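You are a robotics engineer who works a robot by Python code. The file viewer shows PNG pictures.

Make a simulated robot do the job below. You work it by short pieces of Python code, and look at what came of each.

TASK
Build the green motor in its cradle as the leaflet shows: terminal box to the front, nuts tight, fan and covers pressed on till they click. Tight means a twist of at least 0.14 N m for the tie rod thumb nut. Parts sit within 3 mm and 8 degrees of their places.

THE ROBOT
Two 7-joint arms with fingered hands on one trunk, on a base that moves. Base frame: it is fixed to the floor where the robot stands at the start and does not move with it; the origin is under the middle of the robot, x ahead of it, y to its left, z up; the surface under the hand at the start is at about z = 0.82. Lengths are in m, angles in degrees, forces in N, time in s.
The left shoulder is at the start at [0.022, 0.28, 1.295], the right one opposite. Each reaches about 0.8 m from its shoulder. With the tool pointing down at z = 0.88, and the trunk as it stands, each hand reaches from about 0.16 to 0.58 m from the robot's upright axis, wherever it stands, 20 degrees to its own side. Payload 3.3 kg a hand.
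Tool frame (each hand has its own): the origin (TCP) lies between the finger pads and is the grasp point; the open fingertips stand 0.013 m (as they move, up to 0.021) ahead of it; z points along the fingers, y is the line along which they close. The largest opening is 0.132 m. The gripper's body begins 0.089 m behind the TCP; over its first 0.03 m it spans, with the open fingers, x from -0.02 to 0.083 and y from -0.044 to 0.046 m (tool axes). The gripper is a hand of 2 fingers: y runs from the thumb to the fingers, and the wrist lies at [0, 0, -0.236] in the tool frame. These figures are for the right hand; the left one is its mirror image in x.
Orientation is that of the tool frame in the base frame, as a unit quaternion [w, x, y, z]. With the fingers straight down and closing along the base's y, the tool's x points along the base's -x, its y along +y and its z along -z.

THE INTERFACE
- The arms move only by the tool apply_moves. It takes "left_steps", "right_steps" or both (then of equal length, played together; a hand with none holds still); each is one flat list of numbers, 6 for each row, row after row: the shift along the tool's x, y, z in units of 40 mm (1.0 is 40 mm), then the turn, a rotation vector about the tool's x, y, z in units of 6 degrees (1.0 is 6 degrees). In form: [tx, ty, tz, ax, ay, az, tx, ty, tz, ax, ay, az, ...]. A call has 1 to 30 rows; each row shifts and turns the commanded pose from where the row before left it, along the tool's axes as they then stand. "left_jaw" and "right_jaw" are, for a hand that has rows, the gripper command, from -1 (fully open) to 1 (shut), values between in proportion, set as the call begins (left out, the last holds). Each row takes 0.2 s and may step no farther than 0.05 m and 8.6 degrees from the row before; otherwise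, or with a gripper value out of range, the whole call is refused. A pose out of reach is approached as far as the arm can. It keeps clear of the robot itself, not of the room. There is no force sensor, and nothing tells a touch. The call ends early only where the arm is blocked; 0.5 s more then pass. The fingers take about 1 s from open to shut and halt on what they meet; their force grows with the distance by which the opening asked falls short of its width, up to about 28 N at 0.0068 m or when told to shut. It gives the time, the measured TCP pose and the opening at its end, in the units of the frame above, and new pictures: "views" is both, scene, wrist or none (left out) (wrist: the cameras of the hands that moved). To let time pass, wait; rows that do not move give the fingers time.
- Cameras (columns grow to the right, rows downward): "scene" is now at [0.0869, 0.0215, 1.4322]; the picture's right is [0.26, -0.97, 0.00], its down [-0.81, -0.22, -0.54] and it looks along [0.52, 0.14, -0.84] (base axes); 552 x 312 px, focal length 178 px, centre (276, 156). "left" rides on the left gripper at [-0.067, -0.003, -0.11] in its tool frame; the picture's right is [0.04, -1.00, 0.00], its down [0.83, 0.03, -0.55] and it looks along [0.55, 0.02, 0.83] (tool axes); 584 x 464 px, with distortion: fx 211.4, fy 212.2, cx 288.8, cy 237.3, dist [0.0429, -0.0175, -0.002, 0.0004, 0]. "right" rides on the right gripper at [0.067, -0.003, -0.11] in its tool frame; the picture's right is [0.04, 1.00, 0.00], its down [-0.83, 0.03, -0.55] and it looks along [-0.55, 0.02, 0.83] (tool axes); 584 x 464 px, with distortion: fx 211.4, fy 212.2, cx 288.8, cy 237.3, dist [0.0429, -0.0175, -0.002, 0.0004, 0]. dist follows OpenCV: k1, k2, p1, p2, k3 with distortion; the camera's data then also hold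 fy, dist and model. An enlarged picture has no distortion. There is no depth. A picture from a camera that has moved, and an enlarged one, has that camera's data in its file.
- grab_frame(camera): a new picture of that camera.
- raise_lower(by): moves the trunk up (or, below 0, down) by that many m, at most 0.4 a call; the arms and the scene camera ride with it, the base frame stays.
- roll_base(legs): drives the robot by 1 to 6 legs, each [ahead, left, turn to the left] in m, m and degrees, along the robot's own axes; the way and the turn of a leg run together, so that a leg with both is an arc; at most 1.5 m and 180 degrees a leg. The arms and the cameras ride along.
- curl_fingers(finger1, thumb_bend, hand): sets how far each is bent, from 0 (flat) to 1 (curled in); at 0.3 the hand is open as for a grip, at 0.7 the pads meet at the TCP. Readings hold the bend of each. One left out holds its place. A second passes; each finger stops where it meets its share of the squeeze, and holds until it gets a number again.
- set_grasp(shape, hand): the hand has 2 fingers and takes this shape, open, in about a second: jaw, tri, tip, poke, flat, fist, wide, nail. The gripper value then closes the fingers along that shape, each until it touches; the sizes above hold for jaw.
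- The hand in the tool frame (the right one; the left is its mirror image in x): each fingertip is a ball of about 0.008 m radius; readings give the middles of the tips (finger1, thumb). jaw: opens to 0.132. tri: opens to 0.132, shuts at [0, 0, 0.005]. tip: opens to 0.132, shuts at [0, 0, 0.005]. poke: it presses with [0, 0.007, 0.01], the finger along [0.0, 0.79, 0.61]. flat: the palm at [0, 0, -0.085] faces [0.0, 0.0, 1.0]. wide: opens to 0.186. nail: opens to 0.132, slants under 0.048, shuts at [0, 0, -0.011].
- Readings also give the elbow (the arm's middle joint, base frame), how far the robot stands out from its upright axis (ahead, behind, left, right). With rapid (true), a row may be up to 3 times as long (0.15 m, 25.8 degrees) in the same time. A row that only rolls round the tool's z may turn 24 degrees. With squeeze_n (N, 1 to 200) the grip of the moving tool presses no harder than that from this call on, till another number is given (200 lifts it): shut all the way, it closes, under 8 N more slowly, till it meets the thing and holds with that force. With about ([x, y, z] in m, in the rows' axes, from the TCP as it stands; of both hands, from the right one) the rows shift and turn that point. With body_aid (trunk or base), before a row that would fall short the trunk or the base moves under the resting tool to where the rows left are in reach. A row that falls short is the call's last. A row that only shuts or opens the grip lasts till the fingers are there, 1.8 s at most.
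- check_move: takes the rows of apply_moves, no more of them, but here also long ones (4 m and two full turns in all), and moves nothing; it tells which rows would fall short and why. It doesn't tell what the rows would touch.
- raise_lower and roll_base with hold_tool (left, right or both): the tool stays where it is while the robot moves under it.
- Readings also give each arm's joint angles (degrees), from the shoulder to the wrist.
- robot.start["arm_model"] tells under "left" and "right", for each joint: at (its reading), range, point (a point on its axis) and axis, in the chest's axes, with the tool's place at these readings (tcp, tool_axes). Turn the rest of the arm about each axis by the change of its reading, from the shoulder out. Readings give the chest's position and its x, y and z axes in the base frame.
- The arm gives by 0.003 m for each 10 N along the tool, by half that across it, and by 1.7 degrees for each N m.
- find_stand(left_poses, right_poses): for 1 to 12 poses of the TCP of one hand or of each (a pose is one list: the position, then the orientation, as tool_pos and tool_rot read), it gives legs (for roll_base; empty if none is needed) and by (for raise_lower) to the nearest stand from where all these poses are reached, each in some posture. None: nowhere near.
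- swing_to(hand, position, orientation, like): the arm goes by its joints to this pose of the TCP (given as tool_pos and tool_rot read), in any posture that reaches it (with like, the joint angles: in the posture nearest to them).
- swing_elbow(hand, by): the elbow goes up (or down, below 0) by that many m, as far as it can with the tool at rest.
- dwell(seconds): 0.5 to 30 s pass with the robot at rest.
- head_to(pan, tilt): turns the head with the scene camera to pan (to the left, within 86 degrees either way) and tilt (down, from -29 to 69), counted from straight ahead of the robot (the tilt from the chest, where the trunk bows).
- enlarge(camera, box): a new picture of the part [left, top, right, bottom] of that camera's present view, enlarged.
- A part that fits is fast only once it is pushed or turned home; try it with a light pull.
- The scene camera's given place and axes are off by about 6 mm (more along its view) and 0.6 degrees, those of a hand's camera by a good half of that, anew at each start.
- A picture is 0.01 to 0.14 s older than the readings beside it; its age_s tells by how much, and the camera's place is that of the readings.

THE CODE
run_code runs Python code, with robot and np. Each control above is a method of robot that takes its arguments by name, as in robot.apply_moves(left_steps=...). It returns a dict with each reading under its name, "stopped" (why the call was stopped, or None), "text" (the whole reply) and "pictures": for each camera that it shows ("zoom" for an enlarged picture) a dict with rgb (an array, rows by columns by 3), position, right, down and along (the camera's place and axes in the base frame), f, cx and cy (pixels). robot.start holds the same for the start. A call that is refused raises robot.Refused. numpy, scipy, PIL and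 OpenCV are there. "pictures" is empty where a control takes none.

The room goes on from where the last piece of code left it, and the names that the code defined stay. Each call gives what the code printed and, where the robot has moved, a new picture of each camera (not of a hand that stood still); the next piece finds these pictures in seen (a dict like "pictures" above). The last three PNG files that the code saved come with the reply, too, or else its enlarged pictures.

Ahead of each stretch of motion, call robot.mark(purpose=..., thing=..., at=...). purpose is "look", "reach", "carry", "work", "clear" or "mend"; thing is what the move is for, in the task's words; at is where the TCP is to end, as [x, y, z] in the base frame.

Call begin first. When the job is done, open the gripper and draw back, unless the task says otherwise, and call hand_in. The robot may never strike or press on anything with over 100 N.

Request:
begin()

```text
The code runs in /workdir/runs/start0.
t: 0.0
left_tool_pos: [0.3314, 0.3297, 1.124]
left_tool_rot: [-0.001, 0.0, 1.0, -0.001]
left_finger_gap: 0.1317
left_shape: jaw
left_bend: [0.3, 0.3]
left_fingertips: [[0.0002, 0.0743, 0.0047], [0.0007, -0.0755, 0.0051]]
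left_joint angles: [-30.3, 140.9, 37.6, 120.9, -61.4, 32.2, -110.7]
left_elbow: [0.1612, 0.4514, 1.4849]
right_tool_pos: [0.2797, 0.0471, 1.251]
right_tool_rot: [-0.001, 0.0, 1.0, -0.001]
right_finger_gap: 0.1321
right_shape: jaw
right_bend: [0.3, 0.3]
right_fingertips: [[-0.0002, 0.0743, 0.005], [0.0001, -0.0743, 0.005]]
right_joint angles: [164.6, -19.5, -131.6, 83.6, 1.5, 71.4, 142.7]
right_elbow: [0.113, -0.1634, 1.5451]
trunk travel left (down, up): [-0.576, 0.185]
robot x, y, heading: [-0.0001, -0.0011, 0.1]
stands out: [0.423, 0.28, 0.527, 0.344]
chest position: [0.0051, 0.0023, 1.2951]
chest axes: [[1.0, 0.0, -0.0099], [0.0, 1.0, -0.0019], [0.0099, 0.0019, 0.9999]]
head pan, tilt: [14.9, 57.0]
at 0 s; pictures: scene, right, left
```

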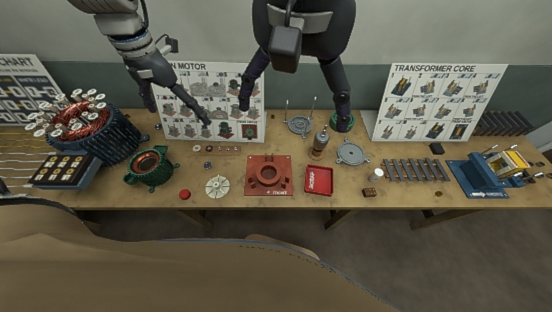

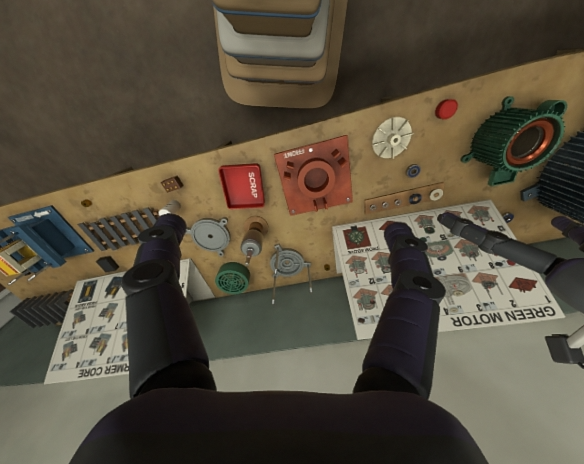

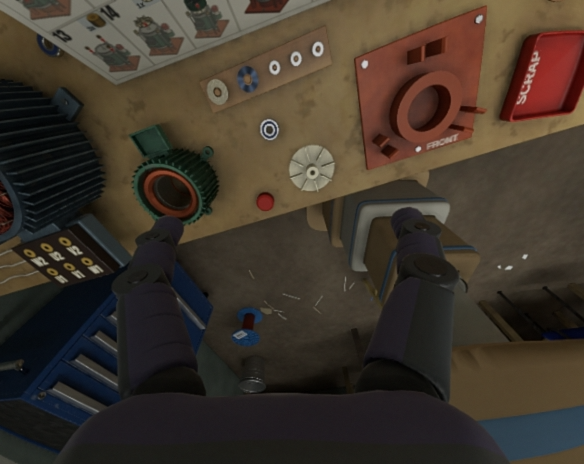

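```python
from PIL import Image
import cv2, json
print(robot.start.keys())
print(robot.start['arm_model'])
for k,p in robot.start['pictures'].items():
    print(k,{a:b for a,b in p.items() if a!='rgb'})
def zoom(cam,box,name=None):
    r=robot.enlarge(camera=cam,box=box)
    p=r['pictures']['zoom']
    if name: Image.fromarray(p['rgb']).save(name)
    return p
p=zoom('scene',[150,55,275,150],'a.png'); print(p['rgb'].shape,{a:b for a,b in p.items() if a!='rgb'})
p=zoom('right',[325,195,560,345],'b.png'); print(p['rgb'].shape)
p=zoom('scene',[115,85,385,215],'c.png'); print(p['rgb'].shape)
```

```text
dict_keys(['stopped', 'text', 't', 'left_tool_pos', 'left_tool_rot', 'left_finger_gap', 'left_shape', 'left_bend', 'left_fingertips', 'left_joint angles', 'left_elbow', 'right_tool_pos', 'right_tool_rot', 'right_finger_gap', 'right_shape', 'right_bend', 'right_fingertips', 'right_joint angles', 'right_elbow', 'trunk travel left (down, up)', 'robot x, y, heading', 'stands out', 'chest position', 'chest axes', 'head pan, tilt', 'pictures', 'arm_model'])
{'left': {'at': [-30.35, 140.85, 37.64, 120.87, -61.37, 32.16, -110.67], 'range': [[-66.0, 170.0], [-23.0, 147.0], [-147.0, 147.0], [2.0, 144.0], [-84.0, 84.0], [-115.0, 115.0], [-172.0, 172.0]], 'point': [[0.0165, 0.2117, 0.0013], [0.0165, 0.2778, 0.0015], [0.0506, 0.3328, 0.0601], [0.1549, 0.4478, 0.1951], [0.2868, 0.3118, 0.1311], [0.3228, 0.3253, 0.0716], [0.3235, 0.3254, 0.0166]], 'axis': [[0.0, -1.0, -0.0019], [0.8643, 0.001, -0.5029], [-0.39, -0.63, -0.6715], [0.2764, 0.6155, -0.7381], [-0.7854, -0.2979, -0.5426], [-0.3536, 0.9354, -0.0016], [-0.0119, -0.0028, 0.9999]], 'slides': [False, False, False, False, False, False, False], 'tcp': [0.3256, 0.3259, -0.1647], 'tool_axes': [[-0.9999, -0.0008, -0.0119], [-0.0008, 1.0,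 0.0028], [0.0119, 0.0028, -0.9999]]}, 'right': {'at': [164.58, -19.54, -131.57, 83.56, 1.48, 71.4, 142.7], 'range': [[-66.0, 170.0], [-23.0, 147.0], [-147.0, 147.0], [2.0, 144.0], [-84.0, 84.0], [-115.0, 115.0], [-172.0, 172.0]], 'point': [[0.0165, -0.2166, 0.0005], [0.0165, -0.2827, 0.0004], [0.0382, -0.2536, 0.0799], [0.105, -0.1658, 0.2536], [0.2287, -0.0124, 0.2191], [0.2696, 0.041, 0.1971], [0.2702, 0.0412, 0.1421]], 'axis': [[0.0, -1.0, -0.0019], [0.9647, 0.0005, -0.2633], [0.2481, 0.3328, 0.9098], [-0.7802, 0.6253, -0.0159], [0.1822, 0.2515, 0.9505], [-0.7954, 0.606, -0.0079], [0.0117, 0.0023, -0.9999]], 'slides': [False, False, False, False, False, False, False], 'tcp': [0.2724, 0.0416, -0.0392], 'tool_axes': [[-0.9999, 0.0, -0.0117], [-0.0001, 1.0, 0.0023], [0.0117, 0.0023, -0.9999]]}}
scene {'position': array([0.0869, 0.0215, 1.4322]), 'right': array([ 0.2569, -0.9664,  0.0011]), 'down': array([-0.8117, -0.2165, -0.5424]), 'along': array([ 0.5245,  0.1385, -0.8401]), 'f': 178.5, 'cx': 276.0, 'cy': 156.0, 'age_s': 0.046}
right {'position': array([0.2124, 0.0436, 1.361 ]), 'right': array([-0.0402,  0.9992, -0.0015]), 'down': array([0.8327, 0.0344, 0.5528]), 'along': array([ 0.5524,  0.021 , -0.8333]), 'f': 211.4, 'cx': 288.8, 'cy': 237.3, 'fy': 212.2, 'dist': array([ 0.0429, -0.0175, -0.002 ,  0.0004,  0.    ]), 'model': 'radial', 'age_s': 0.021}
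left {'position': array([0.3991, 0.3273, 1.2327]), 'right': array([-3.960e-02, -9.992e-01,  8.000e-04]), 'down': array([-0.8321,  0.0334,  0.5536]), 'along': array([-0.5532,  0.0213, -0.8328]), 'f': 211.4, 'cx': 288.8, 'cy': 237.3, 'fy': 212.2, 'dist': array([ 0.0429, -0.0175, -0.002 ,  0.0004,  0.    ]), 'model': 'radial', 'age_s': 0.041}
(312, 552, 3) {'position': array([0.0869, 0.0215, 1.4322]), 'right': array([ 0.2569, -0.9664,  0.0011]), 'down': array([-0.8117, -0.2165, -0.5424]), 'along': array([ 0.5245,  0.1385, -0.8401]), 'f': 586.2, 'cx': 484.5, 'cy': 331.7, 'age_s': 0.046}
(462, 584, 3)
(312, 552, 3)
at 0 s; pictures: a.png, b.png, c.png
```

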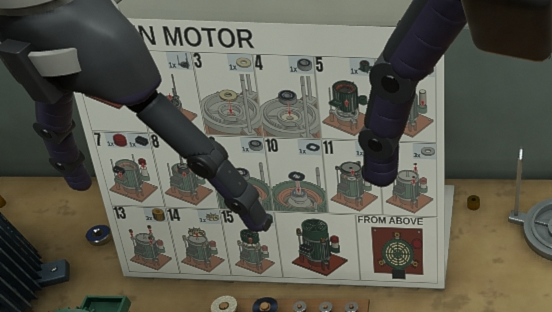

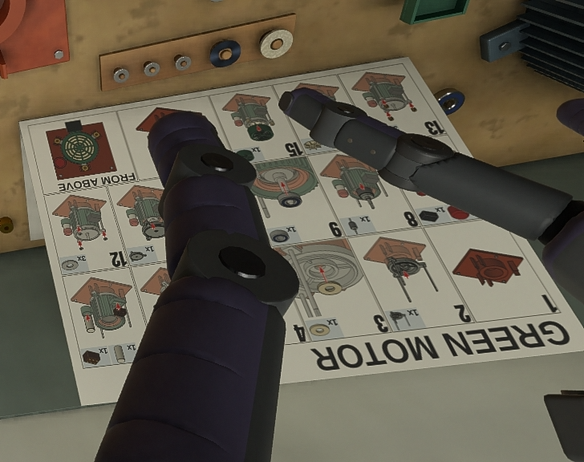

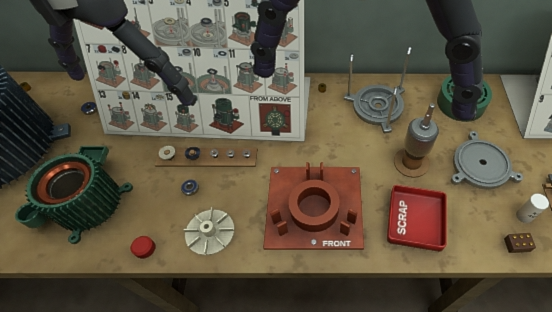

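```python
def save(p,name,rot=False,s=1):
    im=Image.fromarray(p['rgb'] if isinstance(p,dict) else p)
    if rot: im=im.rotate(180)
    if s!=1: im=im.resize((int(im.width*s),int(im.height*s)),Image.LANCZOS)
    im.save(name)
def grid(ps,n,name,rot=False,s=1):
    ims=[(p['rgb'] if isinstance(p,dict) else p) for p in ps]
    if rot: ims=[i[::-1,::-1] for i in ims]
    h=max(i.shape[0] for i in ims); w=max(i.shape[1] for i in ims)
    rows=(len(ims)+n-1)//n
    G=np.zeros((rows*h,n*w,3),np.uint8)
    for k,i in enumerate(ims):
        G[(k//n)*h:(k//n)*h+i.shape[0],(k%n)*w:(k%n)*w+i.shape[1]]=i
    save(G,name,s=s)
ps=[zoom('scene',[x,y,x+60,y+34]) for y in (66,92,112) for x in (158,210)]
grid(ps,2,'a.png',s=1.4)
ps=[zoom('right',[x,y,x+97,y+77]) for y in (260,200) for x in (465,400,330)]
grid(ps,3,'b.png',rot=True)
```

```text
at 0 s; pictures: a.png, b.png
```

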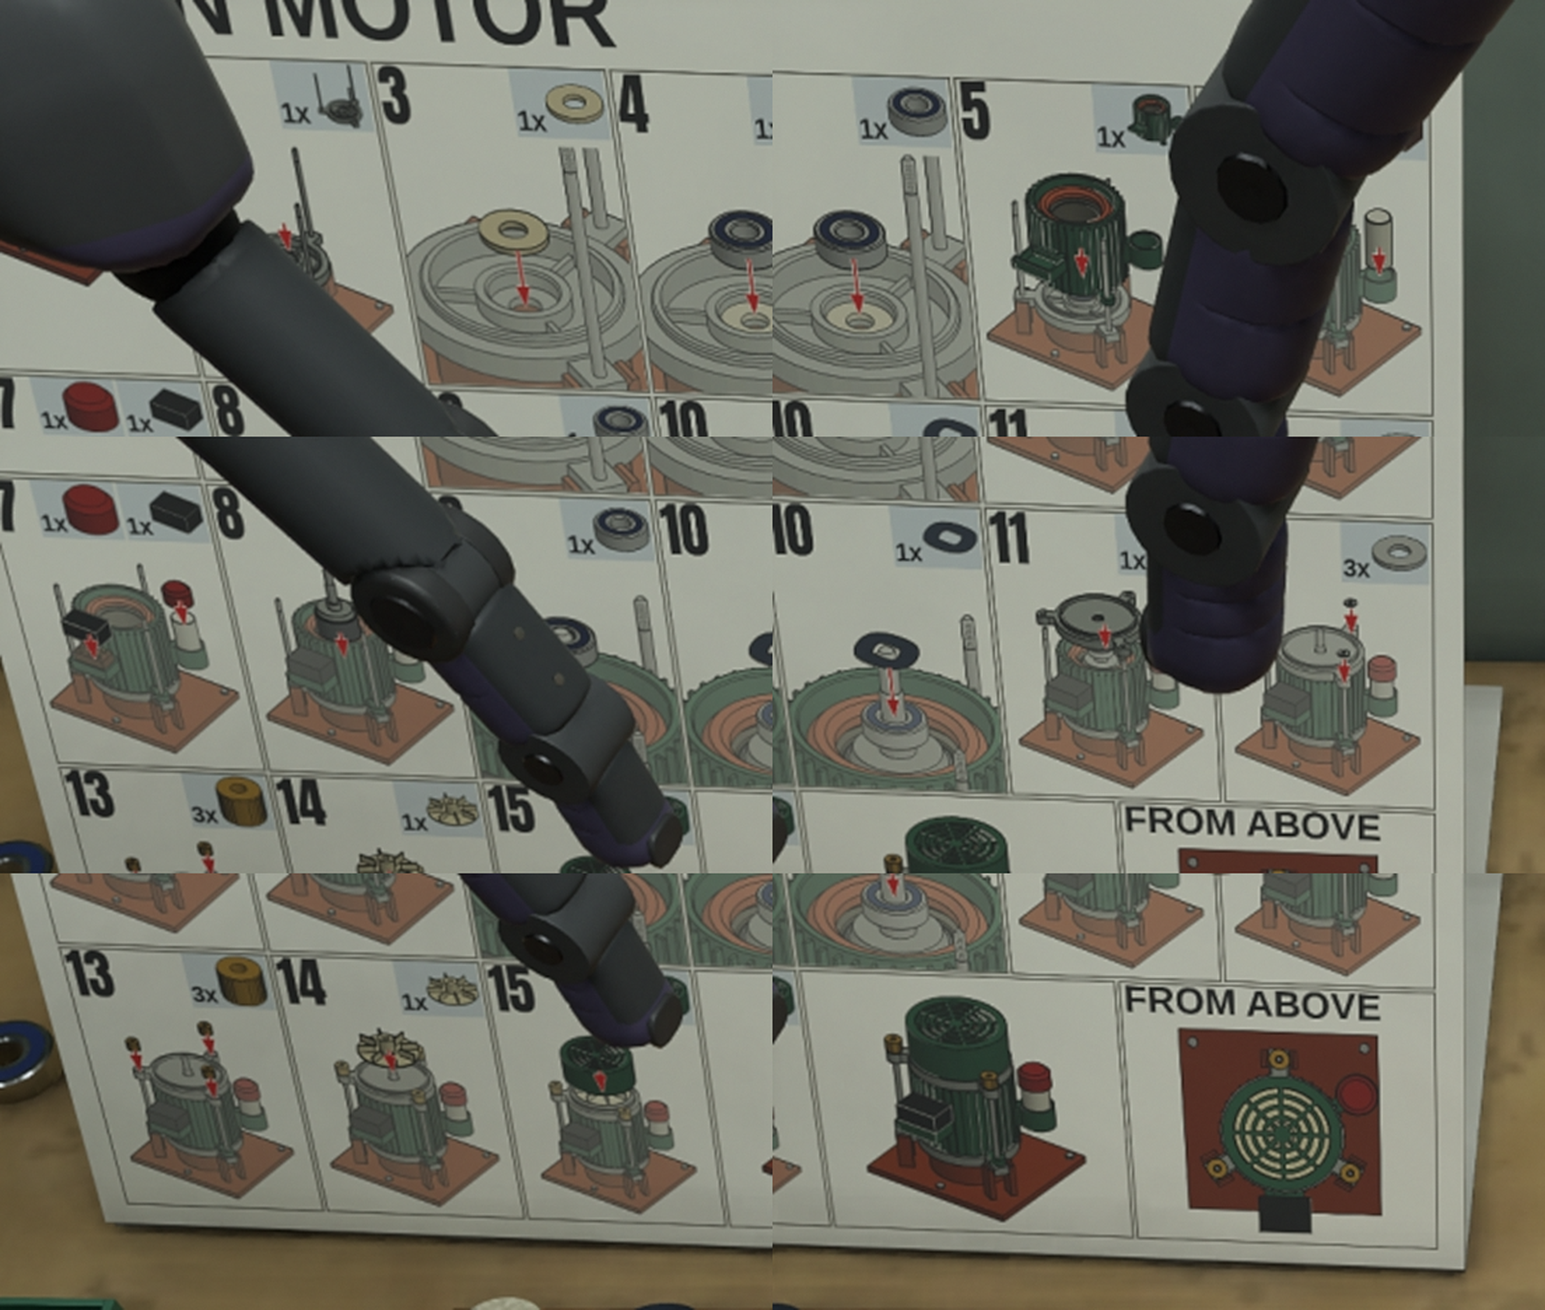

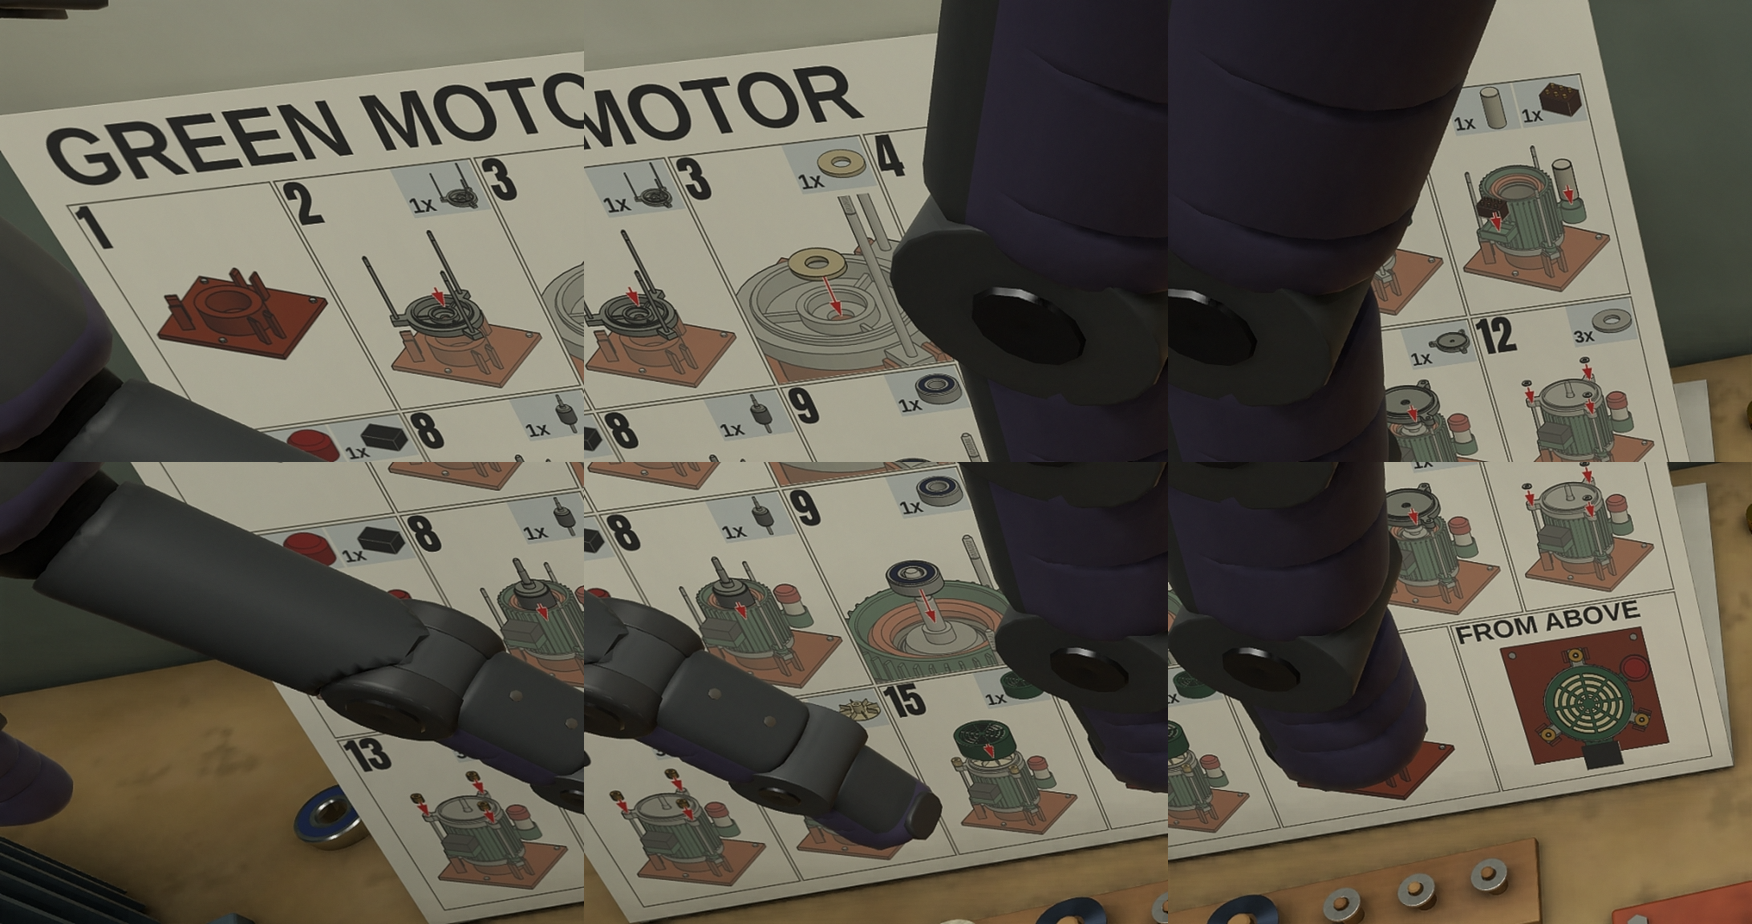

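```python
ps=[zoom('scene',[x,y,x+92,y+52]) for (x,y) in [(115,140),(180,135),(235,150),(275,92),(300,130),(340,150)]]
grid(ps,2,'a.png',s=1.4)
ps=[zoom('scene',[x,y,x+92,y+52]) for (x,y) in [(130,100),(350,105),(400,125),(400,165),(460,135),(0,130)]]
grid(ps,2,'b.png',s=1.4)
ps=[zoom('right',[x,y,x+97,y+77]) for (x,y) in [(250,230),(190,230),(170,195),(130,160),(70,170),(50,230)]]
grid(ps,3,'c.png',rot=True)
```

```text
at 0 s; pictures: a.png, b.png, c.png
```

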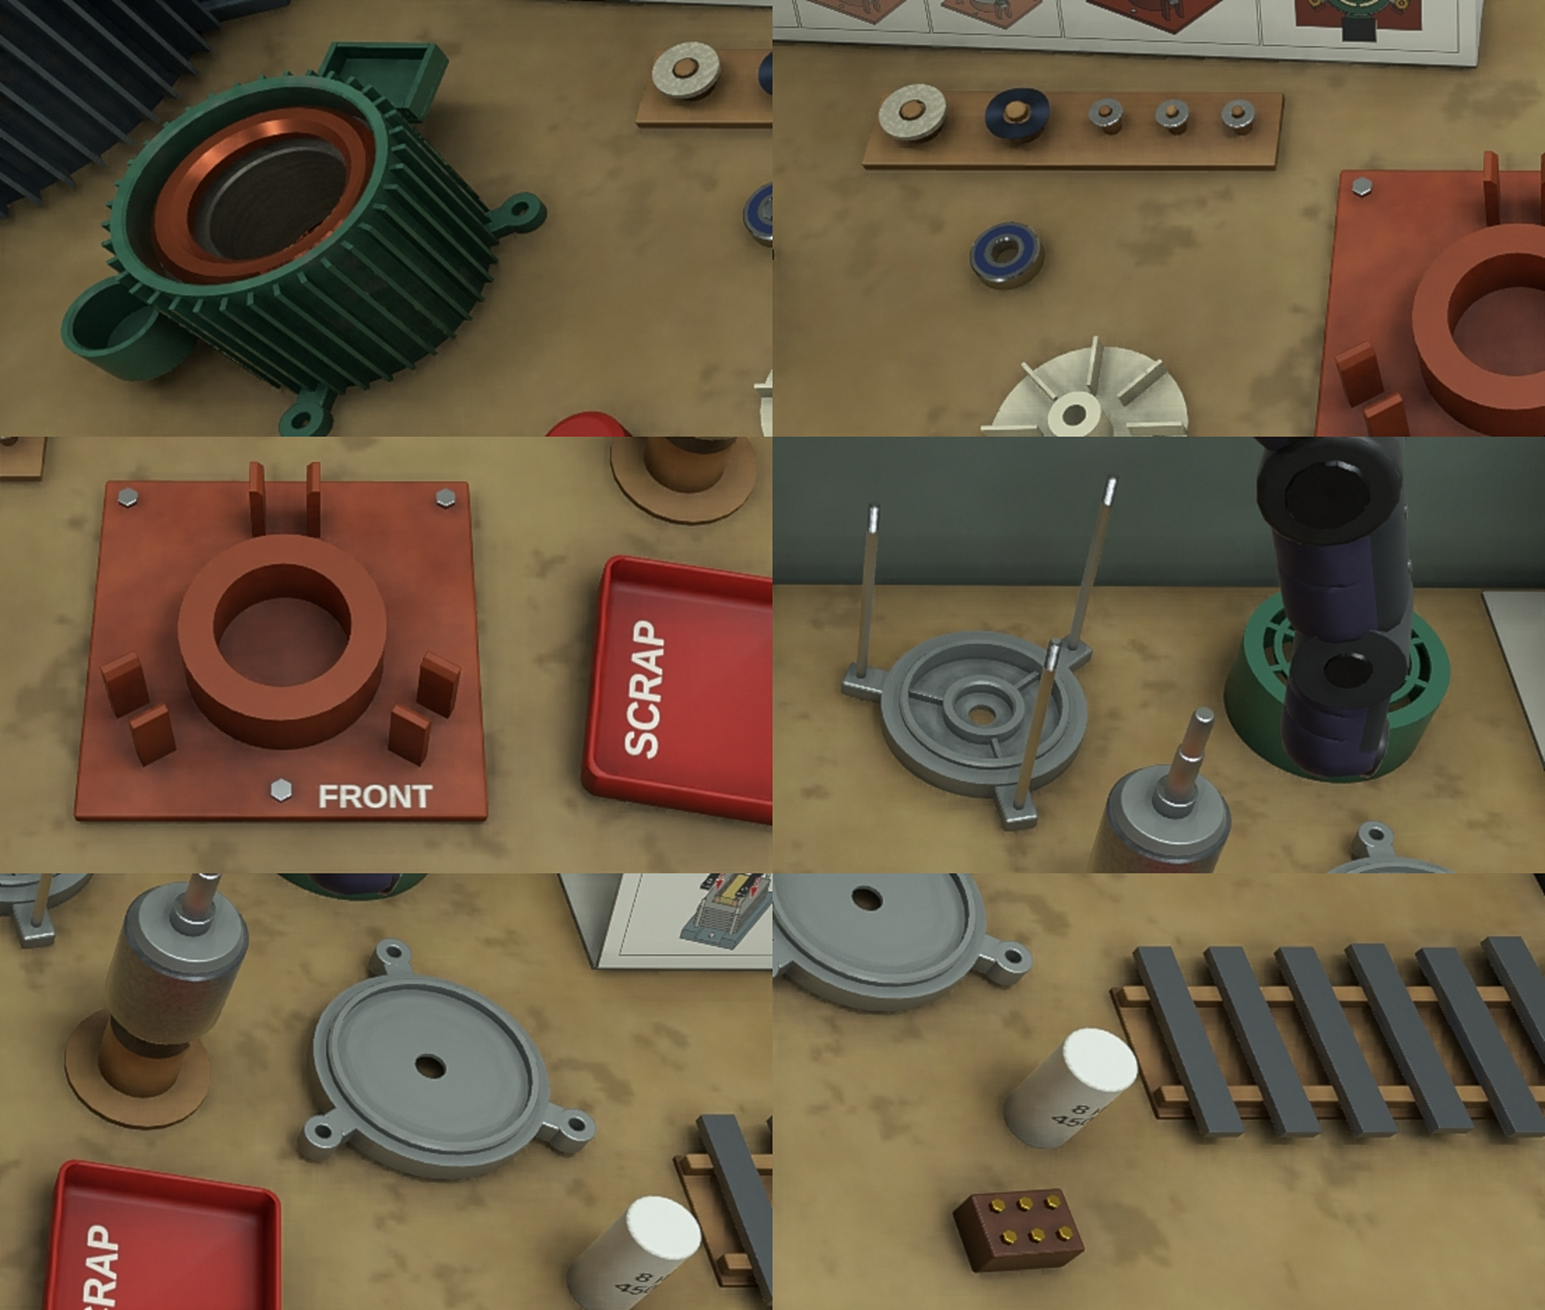

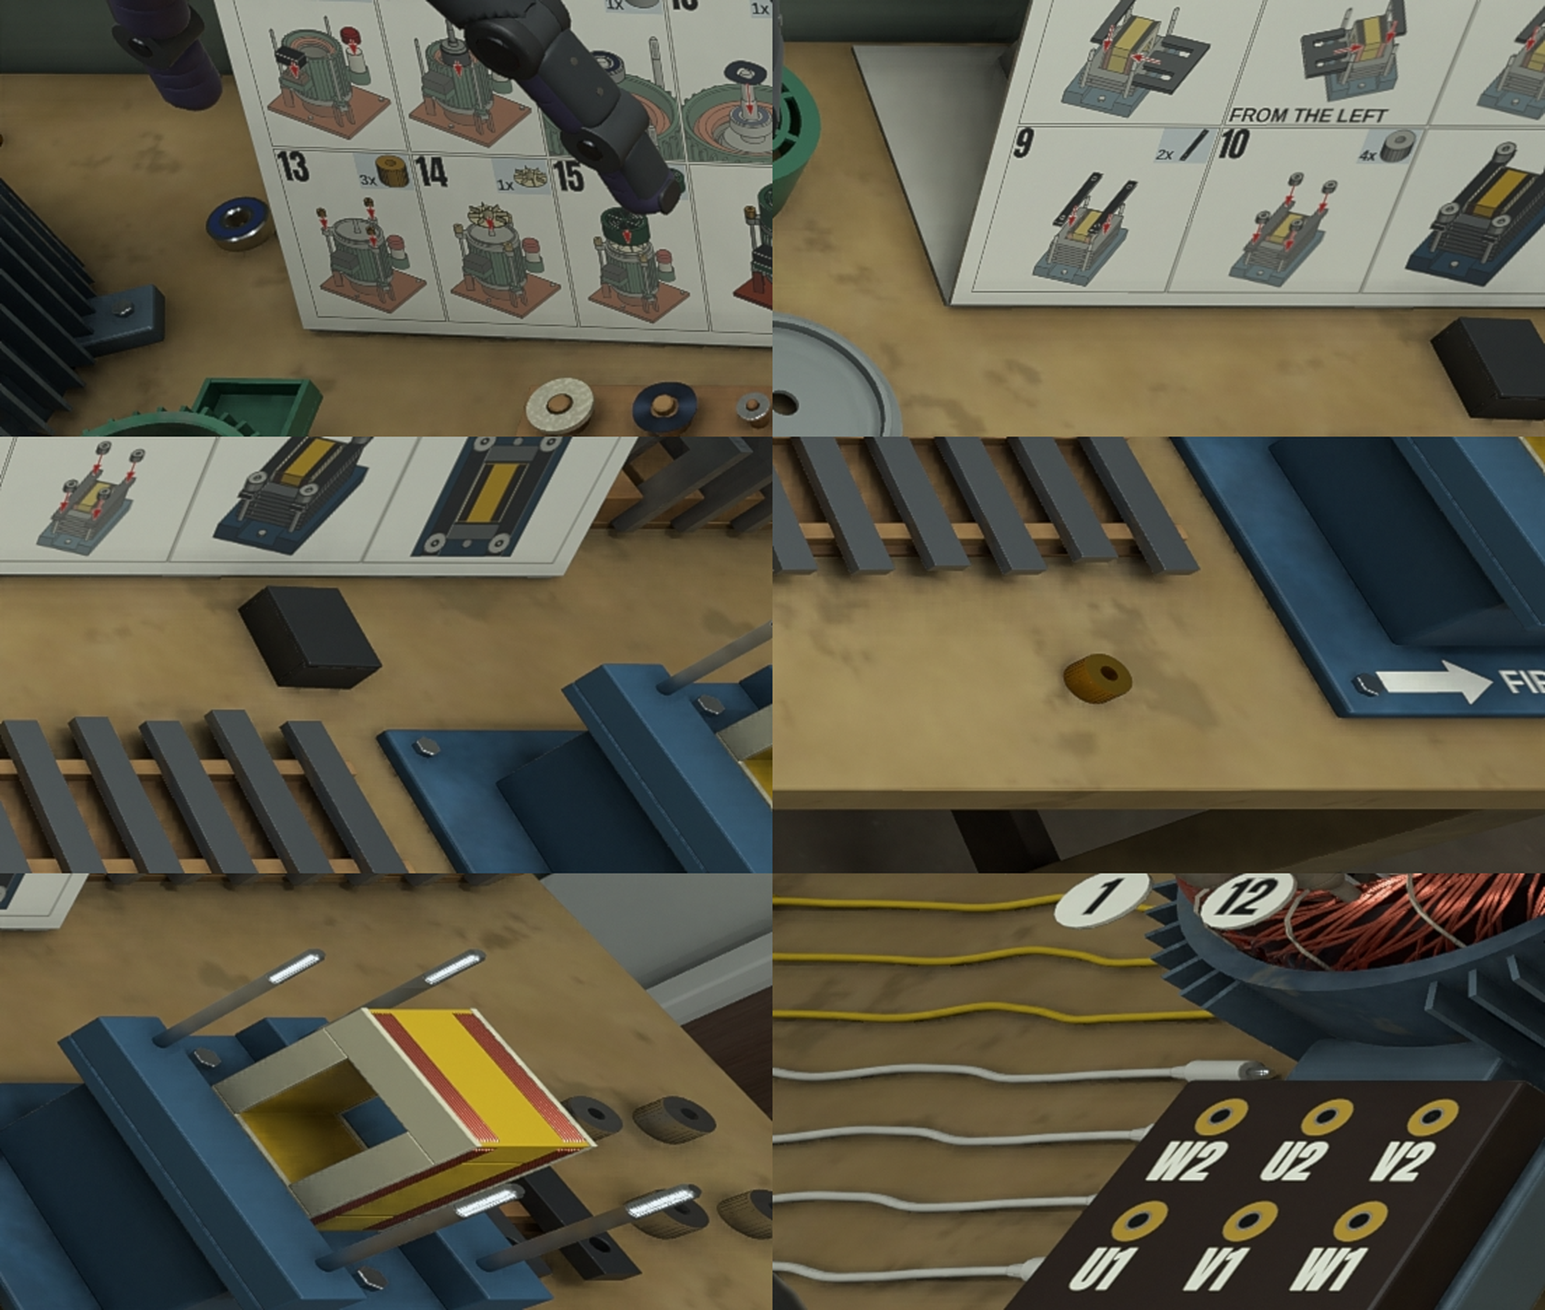

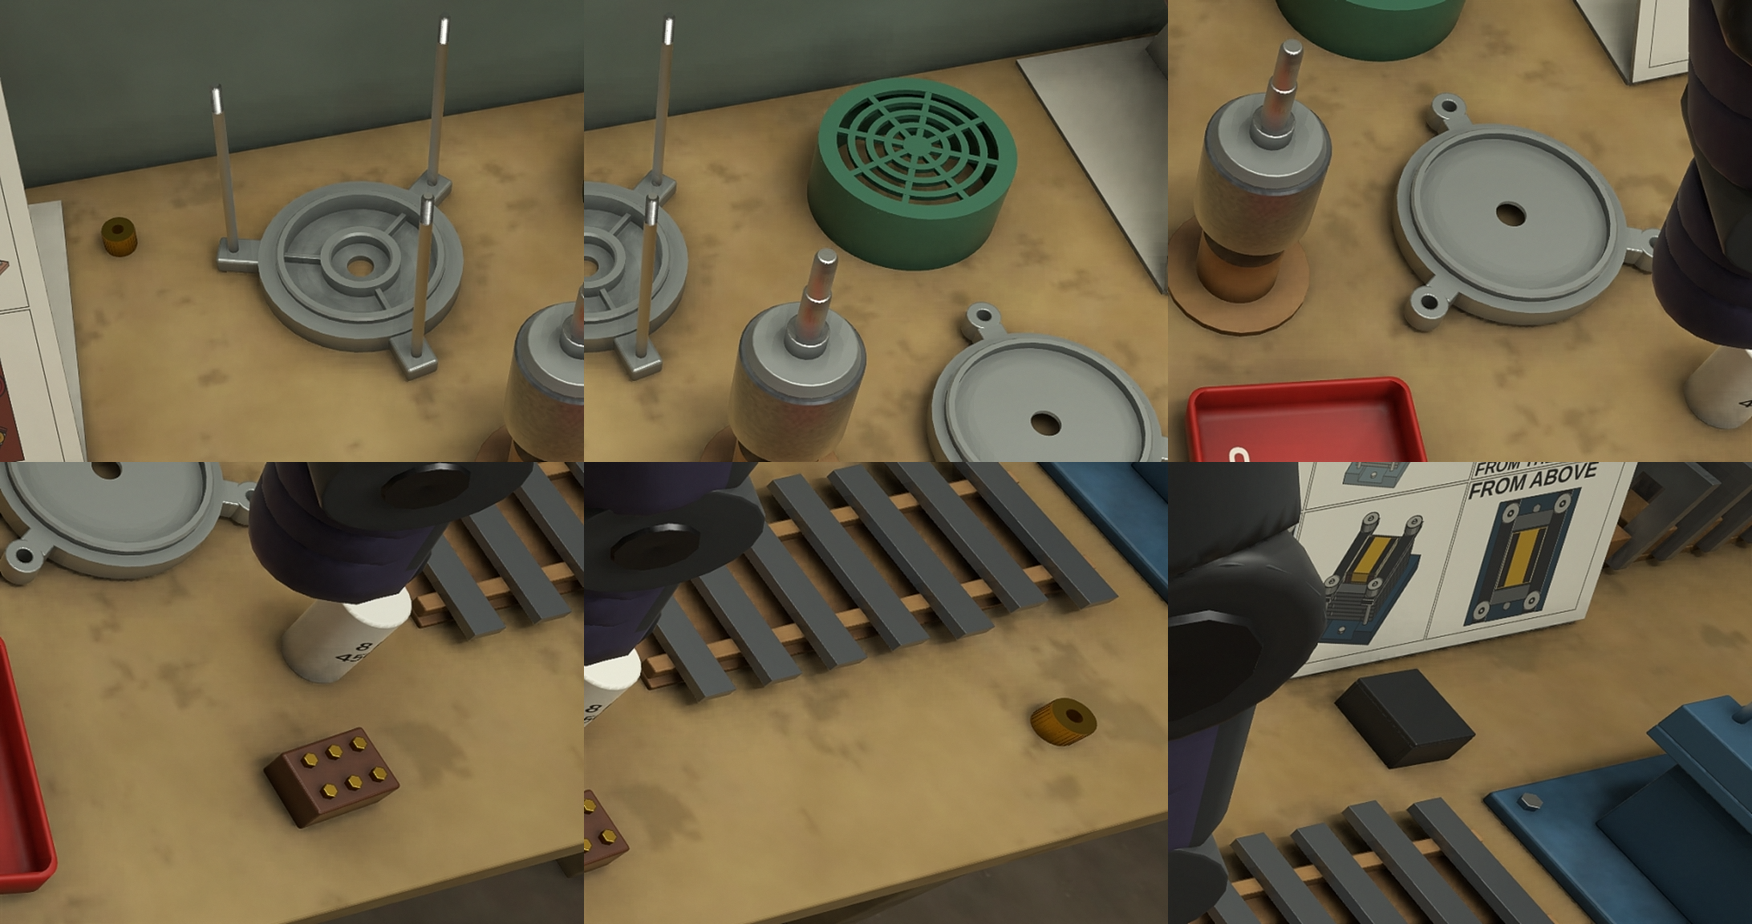

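```python
ps=[zoom('scene',[x,y,x+92,y+52]) for (x,y) in [(80,95),(60,160),(140,165),(215,110),(300,165),(460,165)]]
grid(ps,2,'a.png',s=1.4)
ps=[zoom('left',[x,y,x+130,y+103]) for (x,y) in [(0,0),(110,115),(190,10),(235,110),(350,0),(355,75)]]
grid(ps,3,'b.png')
ps=[zoom('right',[x,y,x+130,y+103]) for (x,y) in [(454,170),(454,85),(355,75),(355,140),(260,125),(0,190)]]
grid(ps,3,'c.png',rot=True)
```

```text
at 0 s; pictures: a.png, b.png, c.png
```

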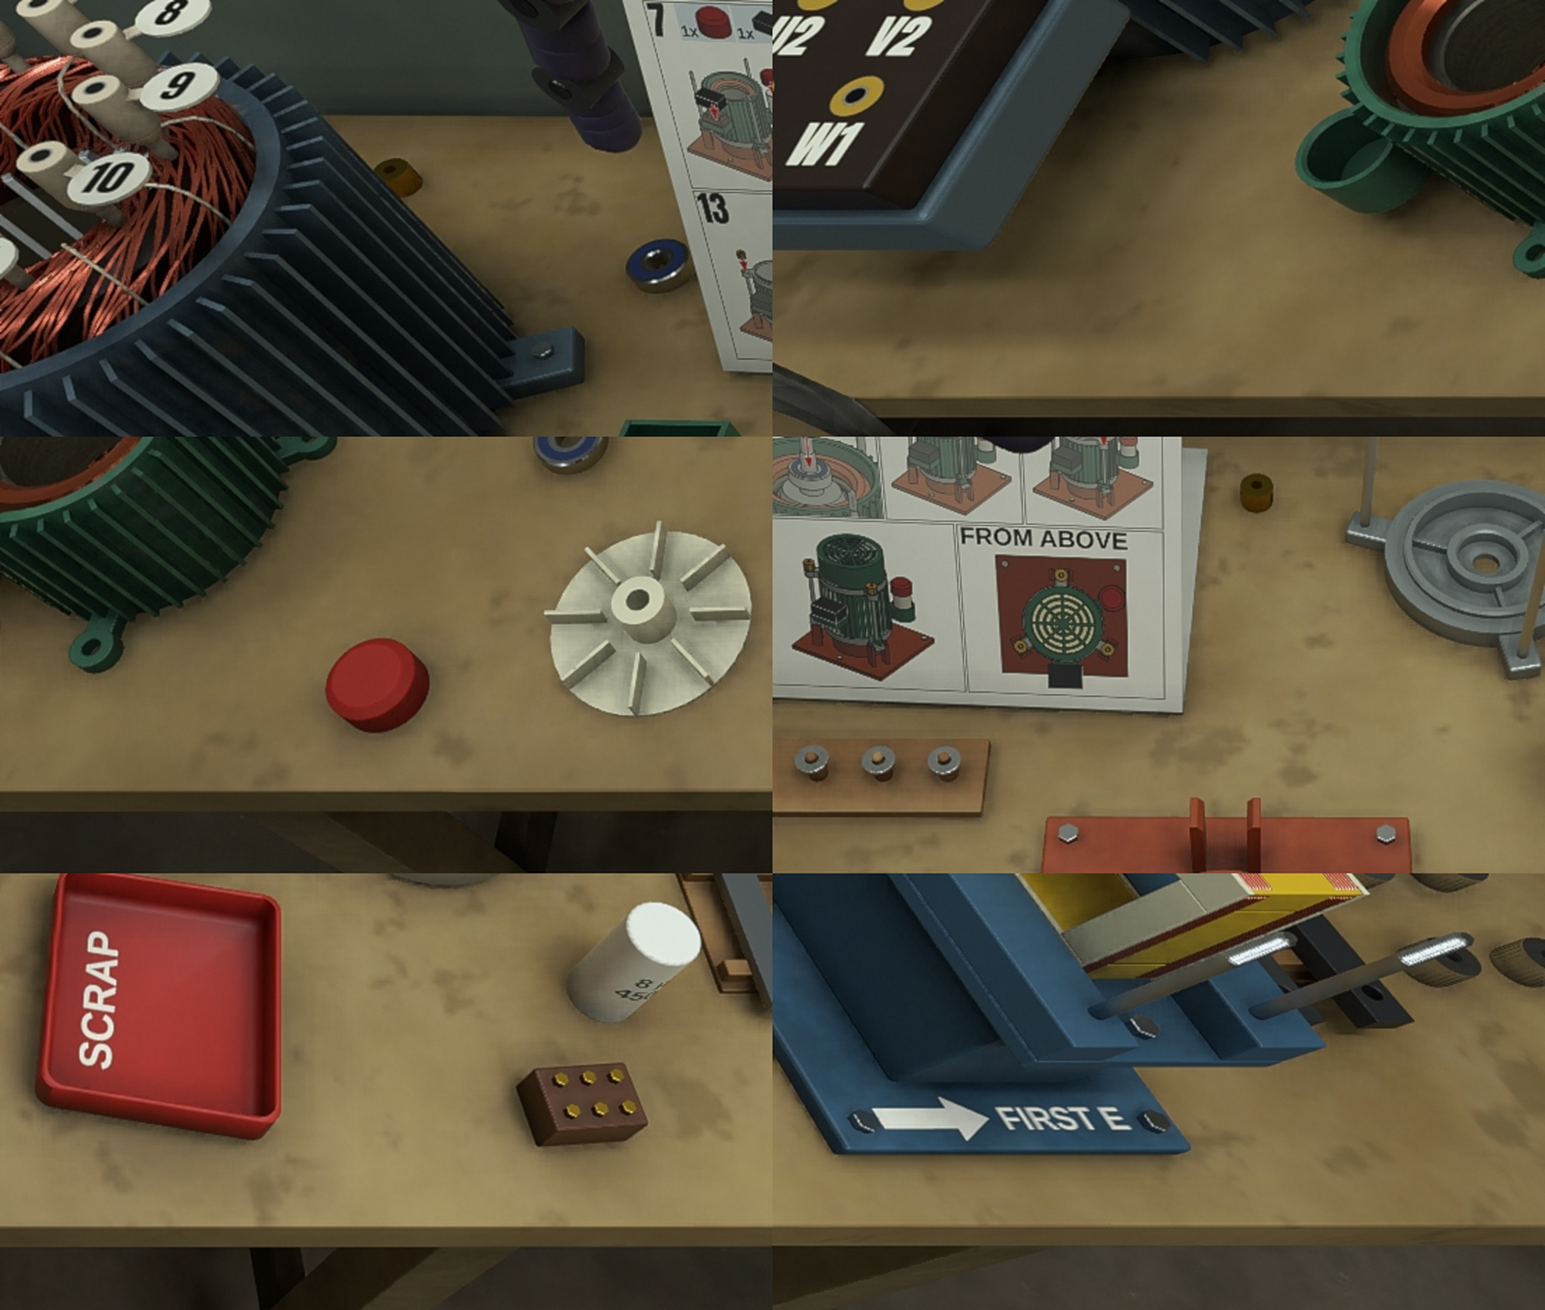

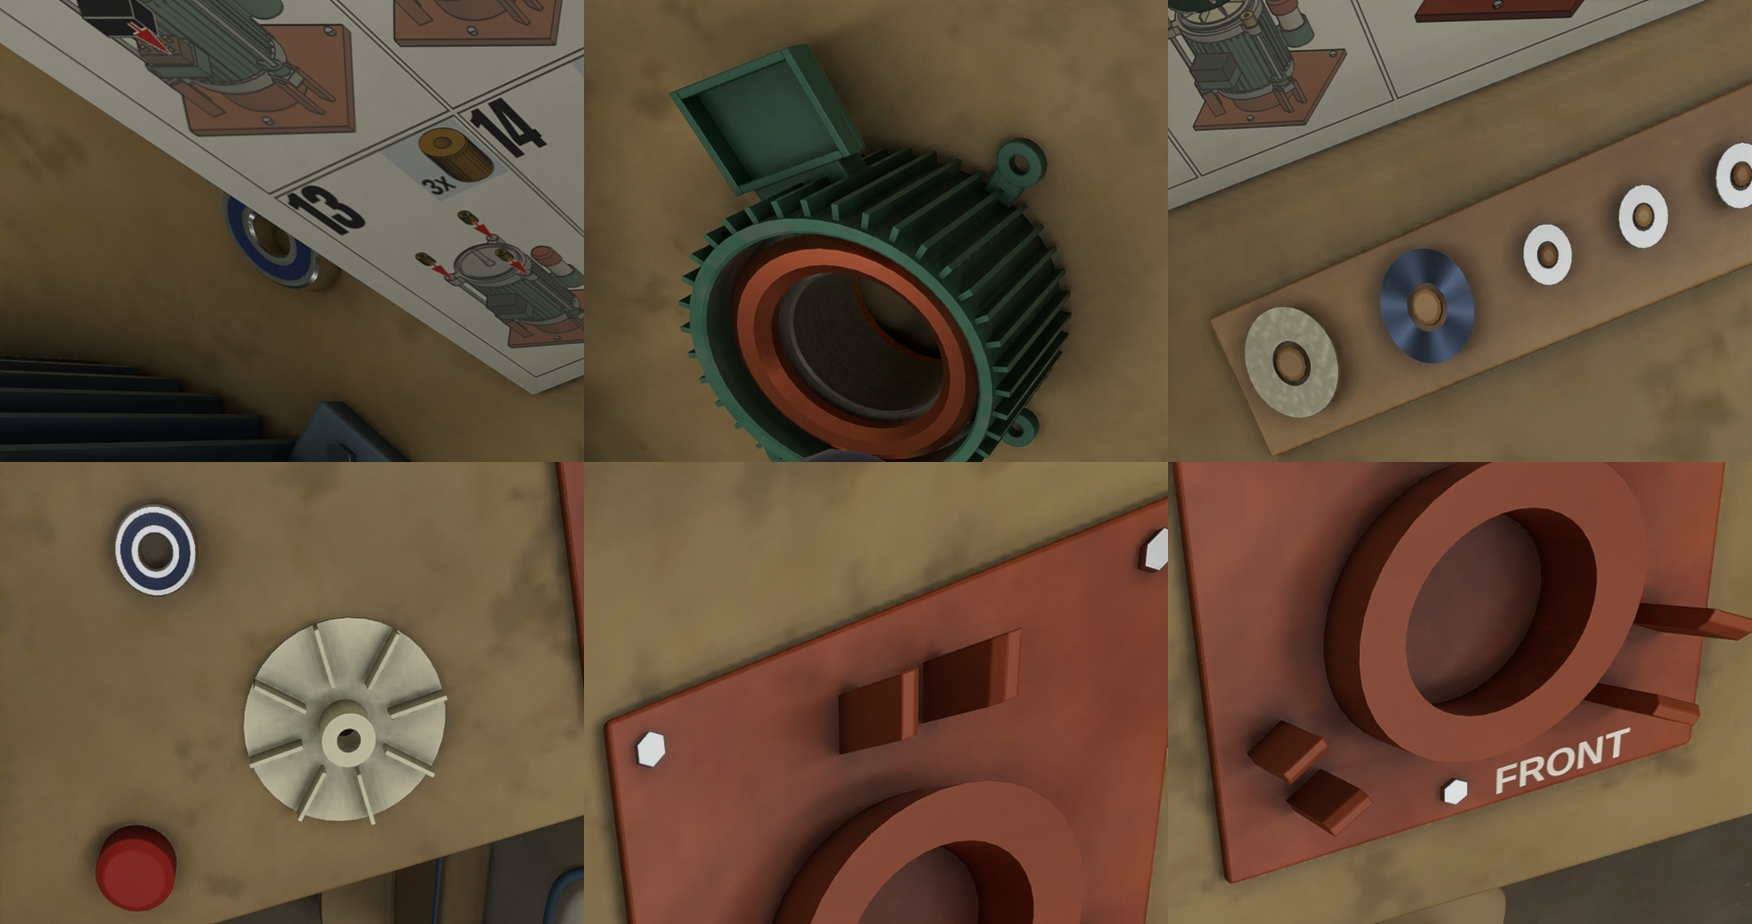

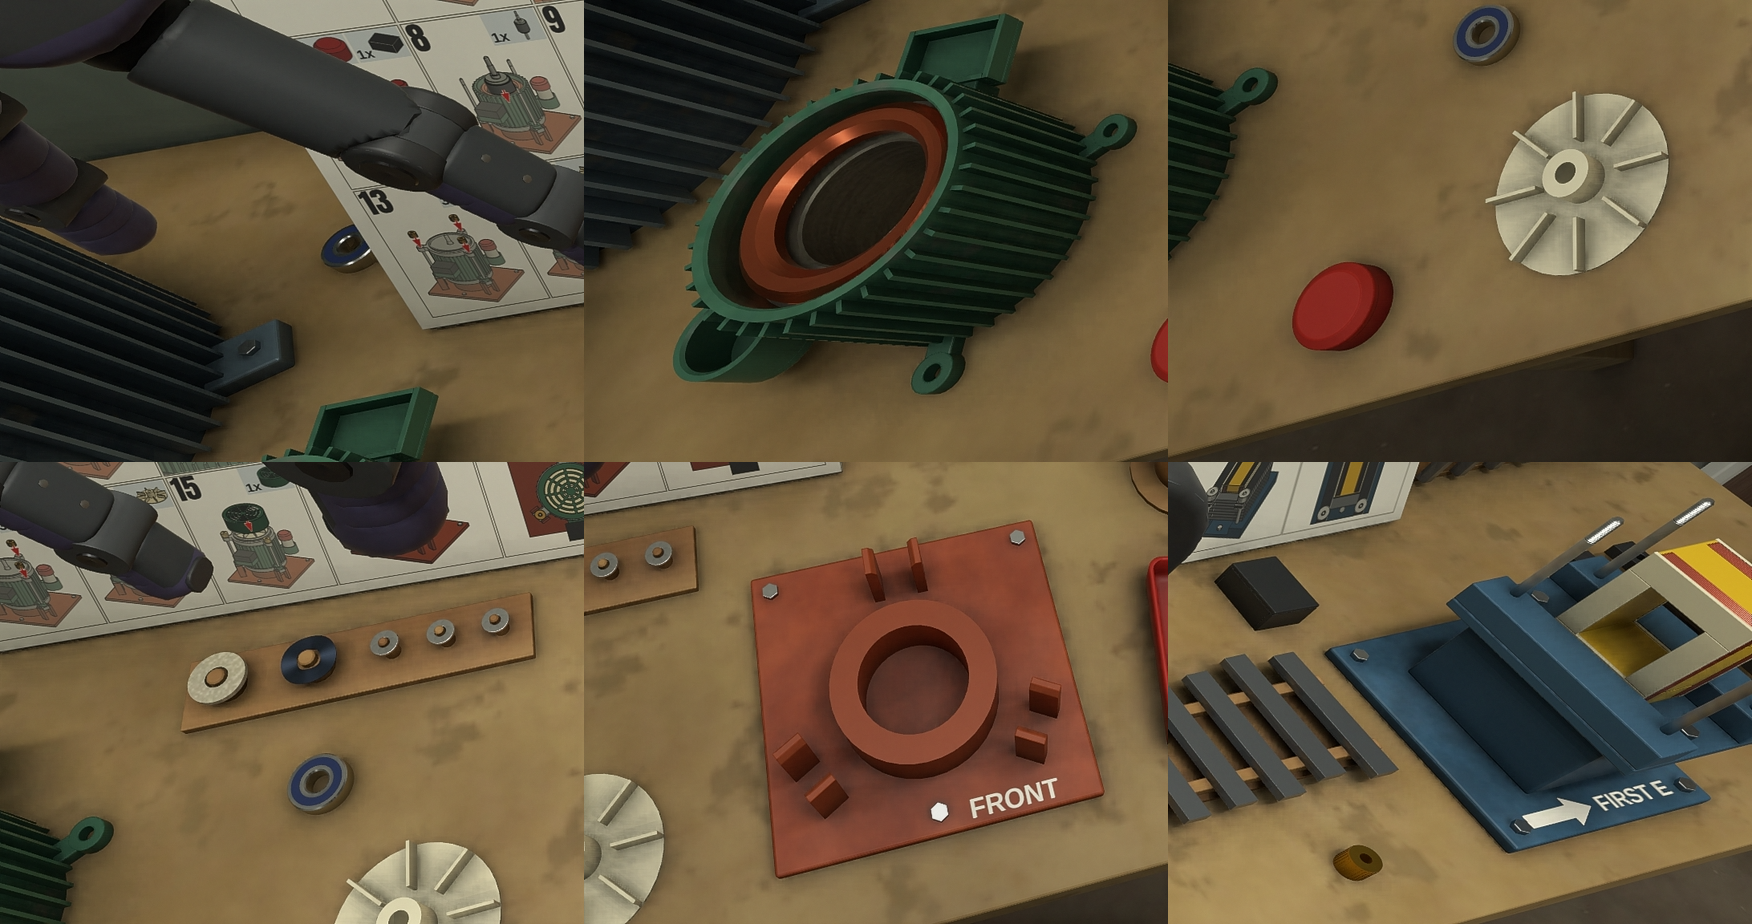

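```python
from scipy.spatial.transform import Rotation as Rot
from scipy.optimize import least_squares
from PIL import ImageDraw
np.set_printoptions(precision=4,suppress=True,linewidth=160)
A=np.array
def camR(p): return np.stack([p['right'],p['down'],p['along']],1)
def proj(p,X):
    X=np.atleast_2d(X); c=(X-p['position'])@camR(p)
    x=c[:,0]/c[:,2]; y=c[:,1]/c[:,2]
    if p.get('dist') is not None:
        k1,k2,p1,p2,k3=p['dist']; r2=x*x+y*y; rad=1+k1*r2+k2*r2*r2+k3*r2**3
        x,y=x*rad+2*p1*x*y+p2*(r2+2*x*x), y*rad+p1*(r2+2*y*y)+2*p2*x*y
    return np.stack([p['f']*x+p['cx'],p.get('fy',p['f'])*y+p['cy']],1)
def ray(p,u,v):
    x=(u-p['cx'])/p['f']; y=(v-p['cy'])/p.get('fy',p['f'])
    if p.get('dist') is not None:
        x,y=cv2.undistortPoints(A([[[x,y]]],float),np.eye(3),A(p['dist'])).ravel()
    d=camR(p)@A([x,y,1.]); return d/np.linalg.norm(d)
def hit(p,u,v,z):
    d=ray(p,u,v); return p['position']+d*(z-p['position'][2])/d[2]
def tri(obs):
    M=np.zeros((3,3)); b=np.zeros(3)
    for p,u,v in obs:
        d=ray(p,u,v); P=np.eye(3)-np.outer(d,d); M+=P; b+=P@p['position']
    X=np.linalg.solve(M,b)
    res=[np.linalg.norm(np.cross(X-p['position'],ray(p,u,v))) for p,u,v in obs]
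    return X,A(res)
S0=robot.start['pictures']
z=zoom('right',[260,125,390,228]); print({a:b for a,b in z.items() if a!='rgb'})
print(robot.grab_frame(camera='scene').keys())
sc=S0['scene']
for n,(u,v) in dict(cradle=(269,176),shield=(300,126),rotor=(317,155),top=(351,154),cowl=(341,125),cap=(373,179),block=(369,192),cover=(437,149),nutR=(439,194),nutM=(273,117),nutL=(128,117),brgL=(158,127),brg=(208,165),fan=(218,187),red=(185,194),stator=(155,172),felt=(197,149),wave=(209,149),w1=(220,149),w3=(236,149),edge1=(150,208),edge2=(400,208),back=(300,110),leafL=(166,139),leafR=(264,143)).items():
    print(n,hit(sc,u,v,0.82))
```

```text
{'position': array([0.2124, 0.0436, 1.361 ]), 'right': array([-0.0402,  0.9992, -0.0015]), 'down': array([0.8327, 0.0344, 0.5528]), 'along': array([ 0.5524,  0.021 , -0.8333]), 'f': 956.8, 'cx': 130.3, 'cy': 501.2, 'age_s': 0.021}
dict_keys(['stopped', 'text', 'taken', 'pictures'])
cradle [0.3747 0.1249 0.82  ]
shield [0.6555 0.0583 0.82  ]
rotor [ 0.5171 -0.0387  0.82  ]
top [ 0.5581 -0.1732  0.82  ]
cowl [ 0.7102 -0.1229  0.82  ]
cap [ 0.4636 -0.2576  0.82  ]
block [ 0.406  -0.2422  0.82  ]
cover [ 0.6768 -0.521   0.82  ]
nutR [ 0.4629 -0.4852  0.82  ]
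nutM [0.6787 0.1929 0.82  ]
nutL [0.5011 0.8579 0.82  ]
brgL [0.4826 0.6824 0.82  ]
brg [0.359  0.3712 0.82  ]
fan [0.2834 0.2933 0.82  ]
red [0.2282 0.3961 0.82  ]
stator [0.278  0.5544 0.82  ]
felt [0.4176 0.4509 0.82  ]
wave [0.4306 0.4024 0.82  ]
w1 [0.4424 0.3579 0.82  ]
w3 [0.4597 0.2932 0.82  ]
edge1 [0.1523 0.4858 0.82  ]
edge2 [ 0.3733 -0.3443  0.82  ]
back [0.7586 0.0778 0.82  ]
leafL [0.431 0.607 0.82 ]
leafR [0.5199 0.1891 0.82  ]
at 0 s; pictures: 053_zoom.png
```

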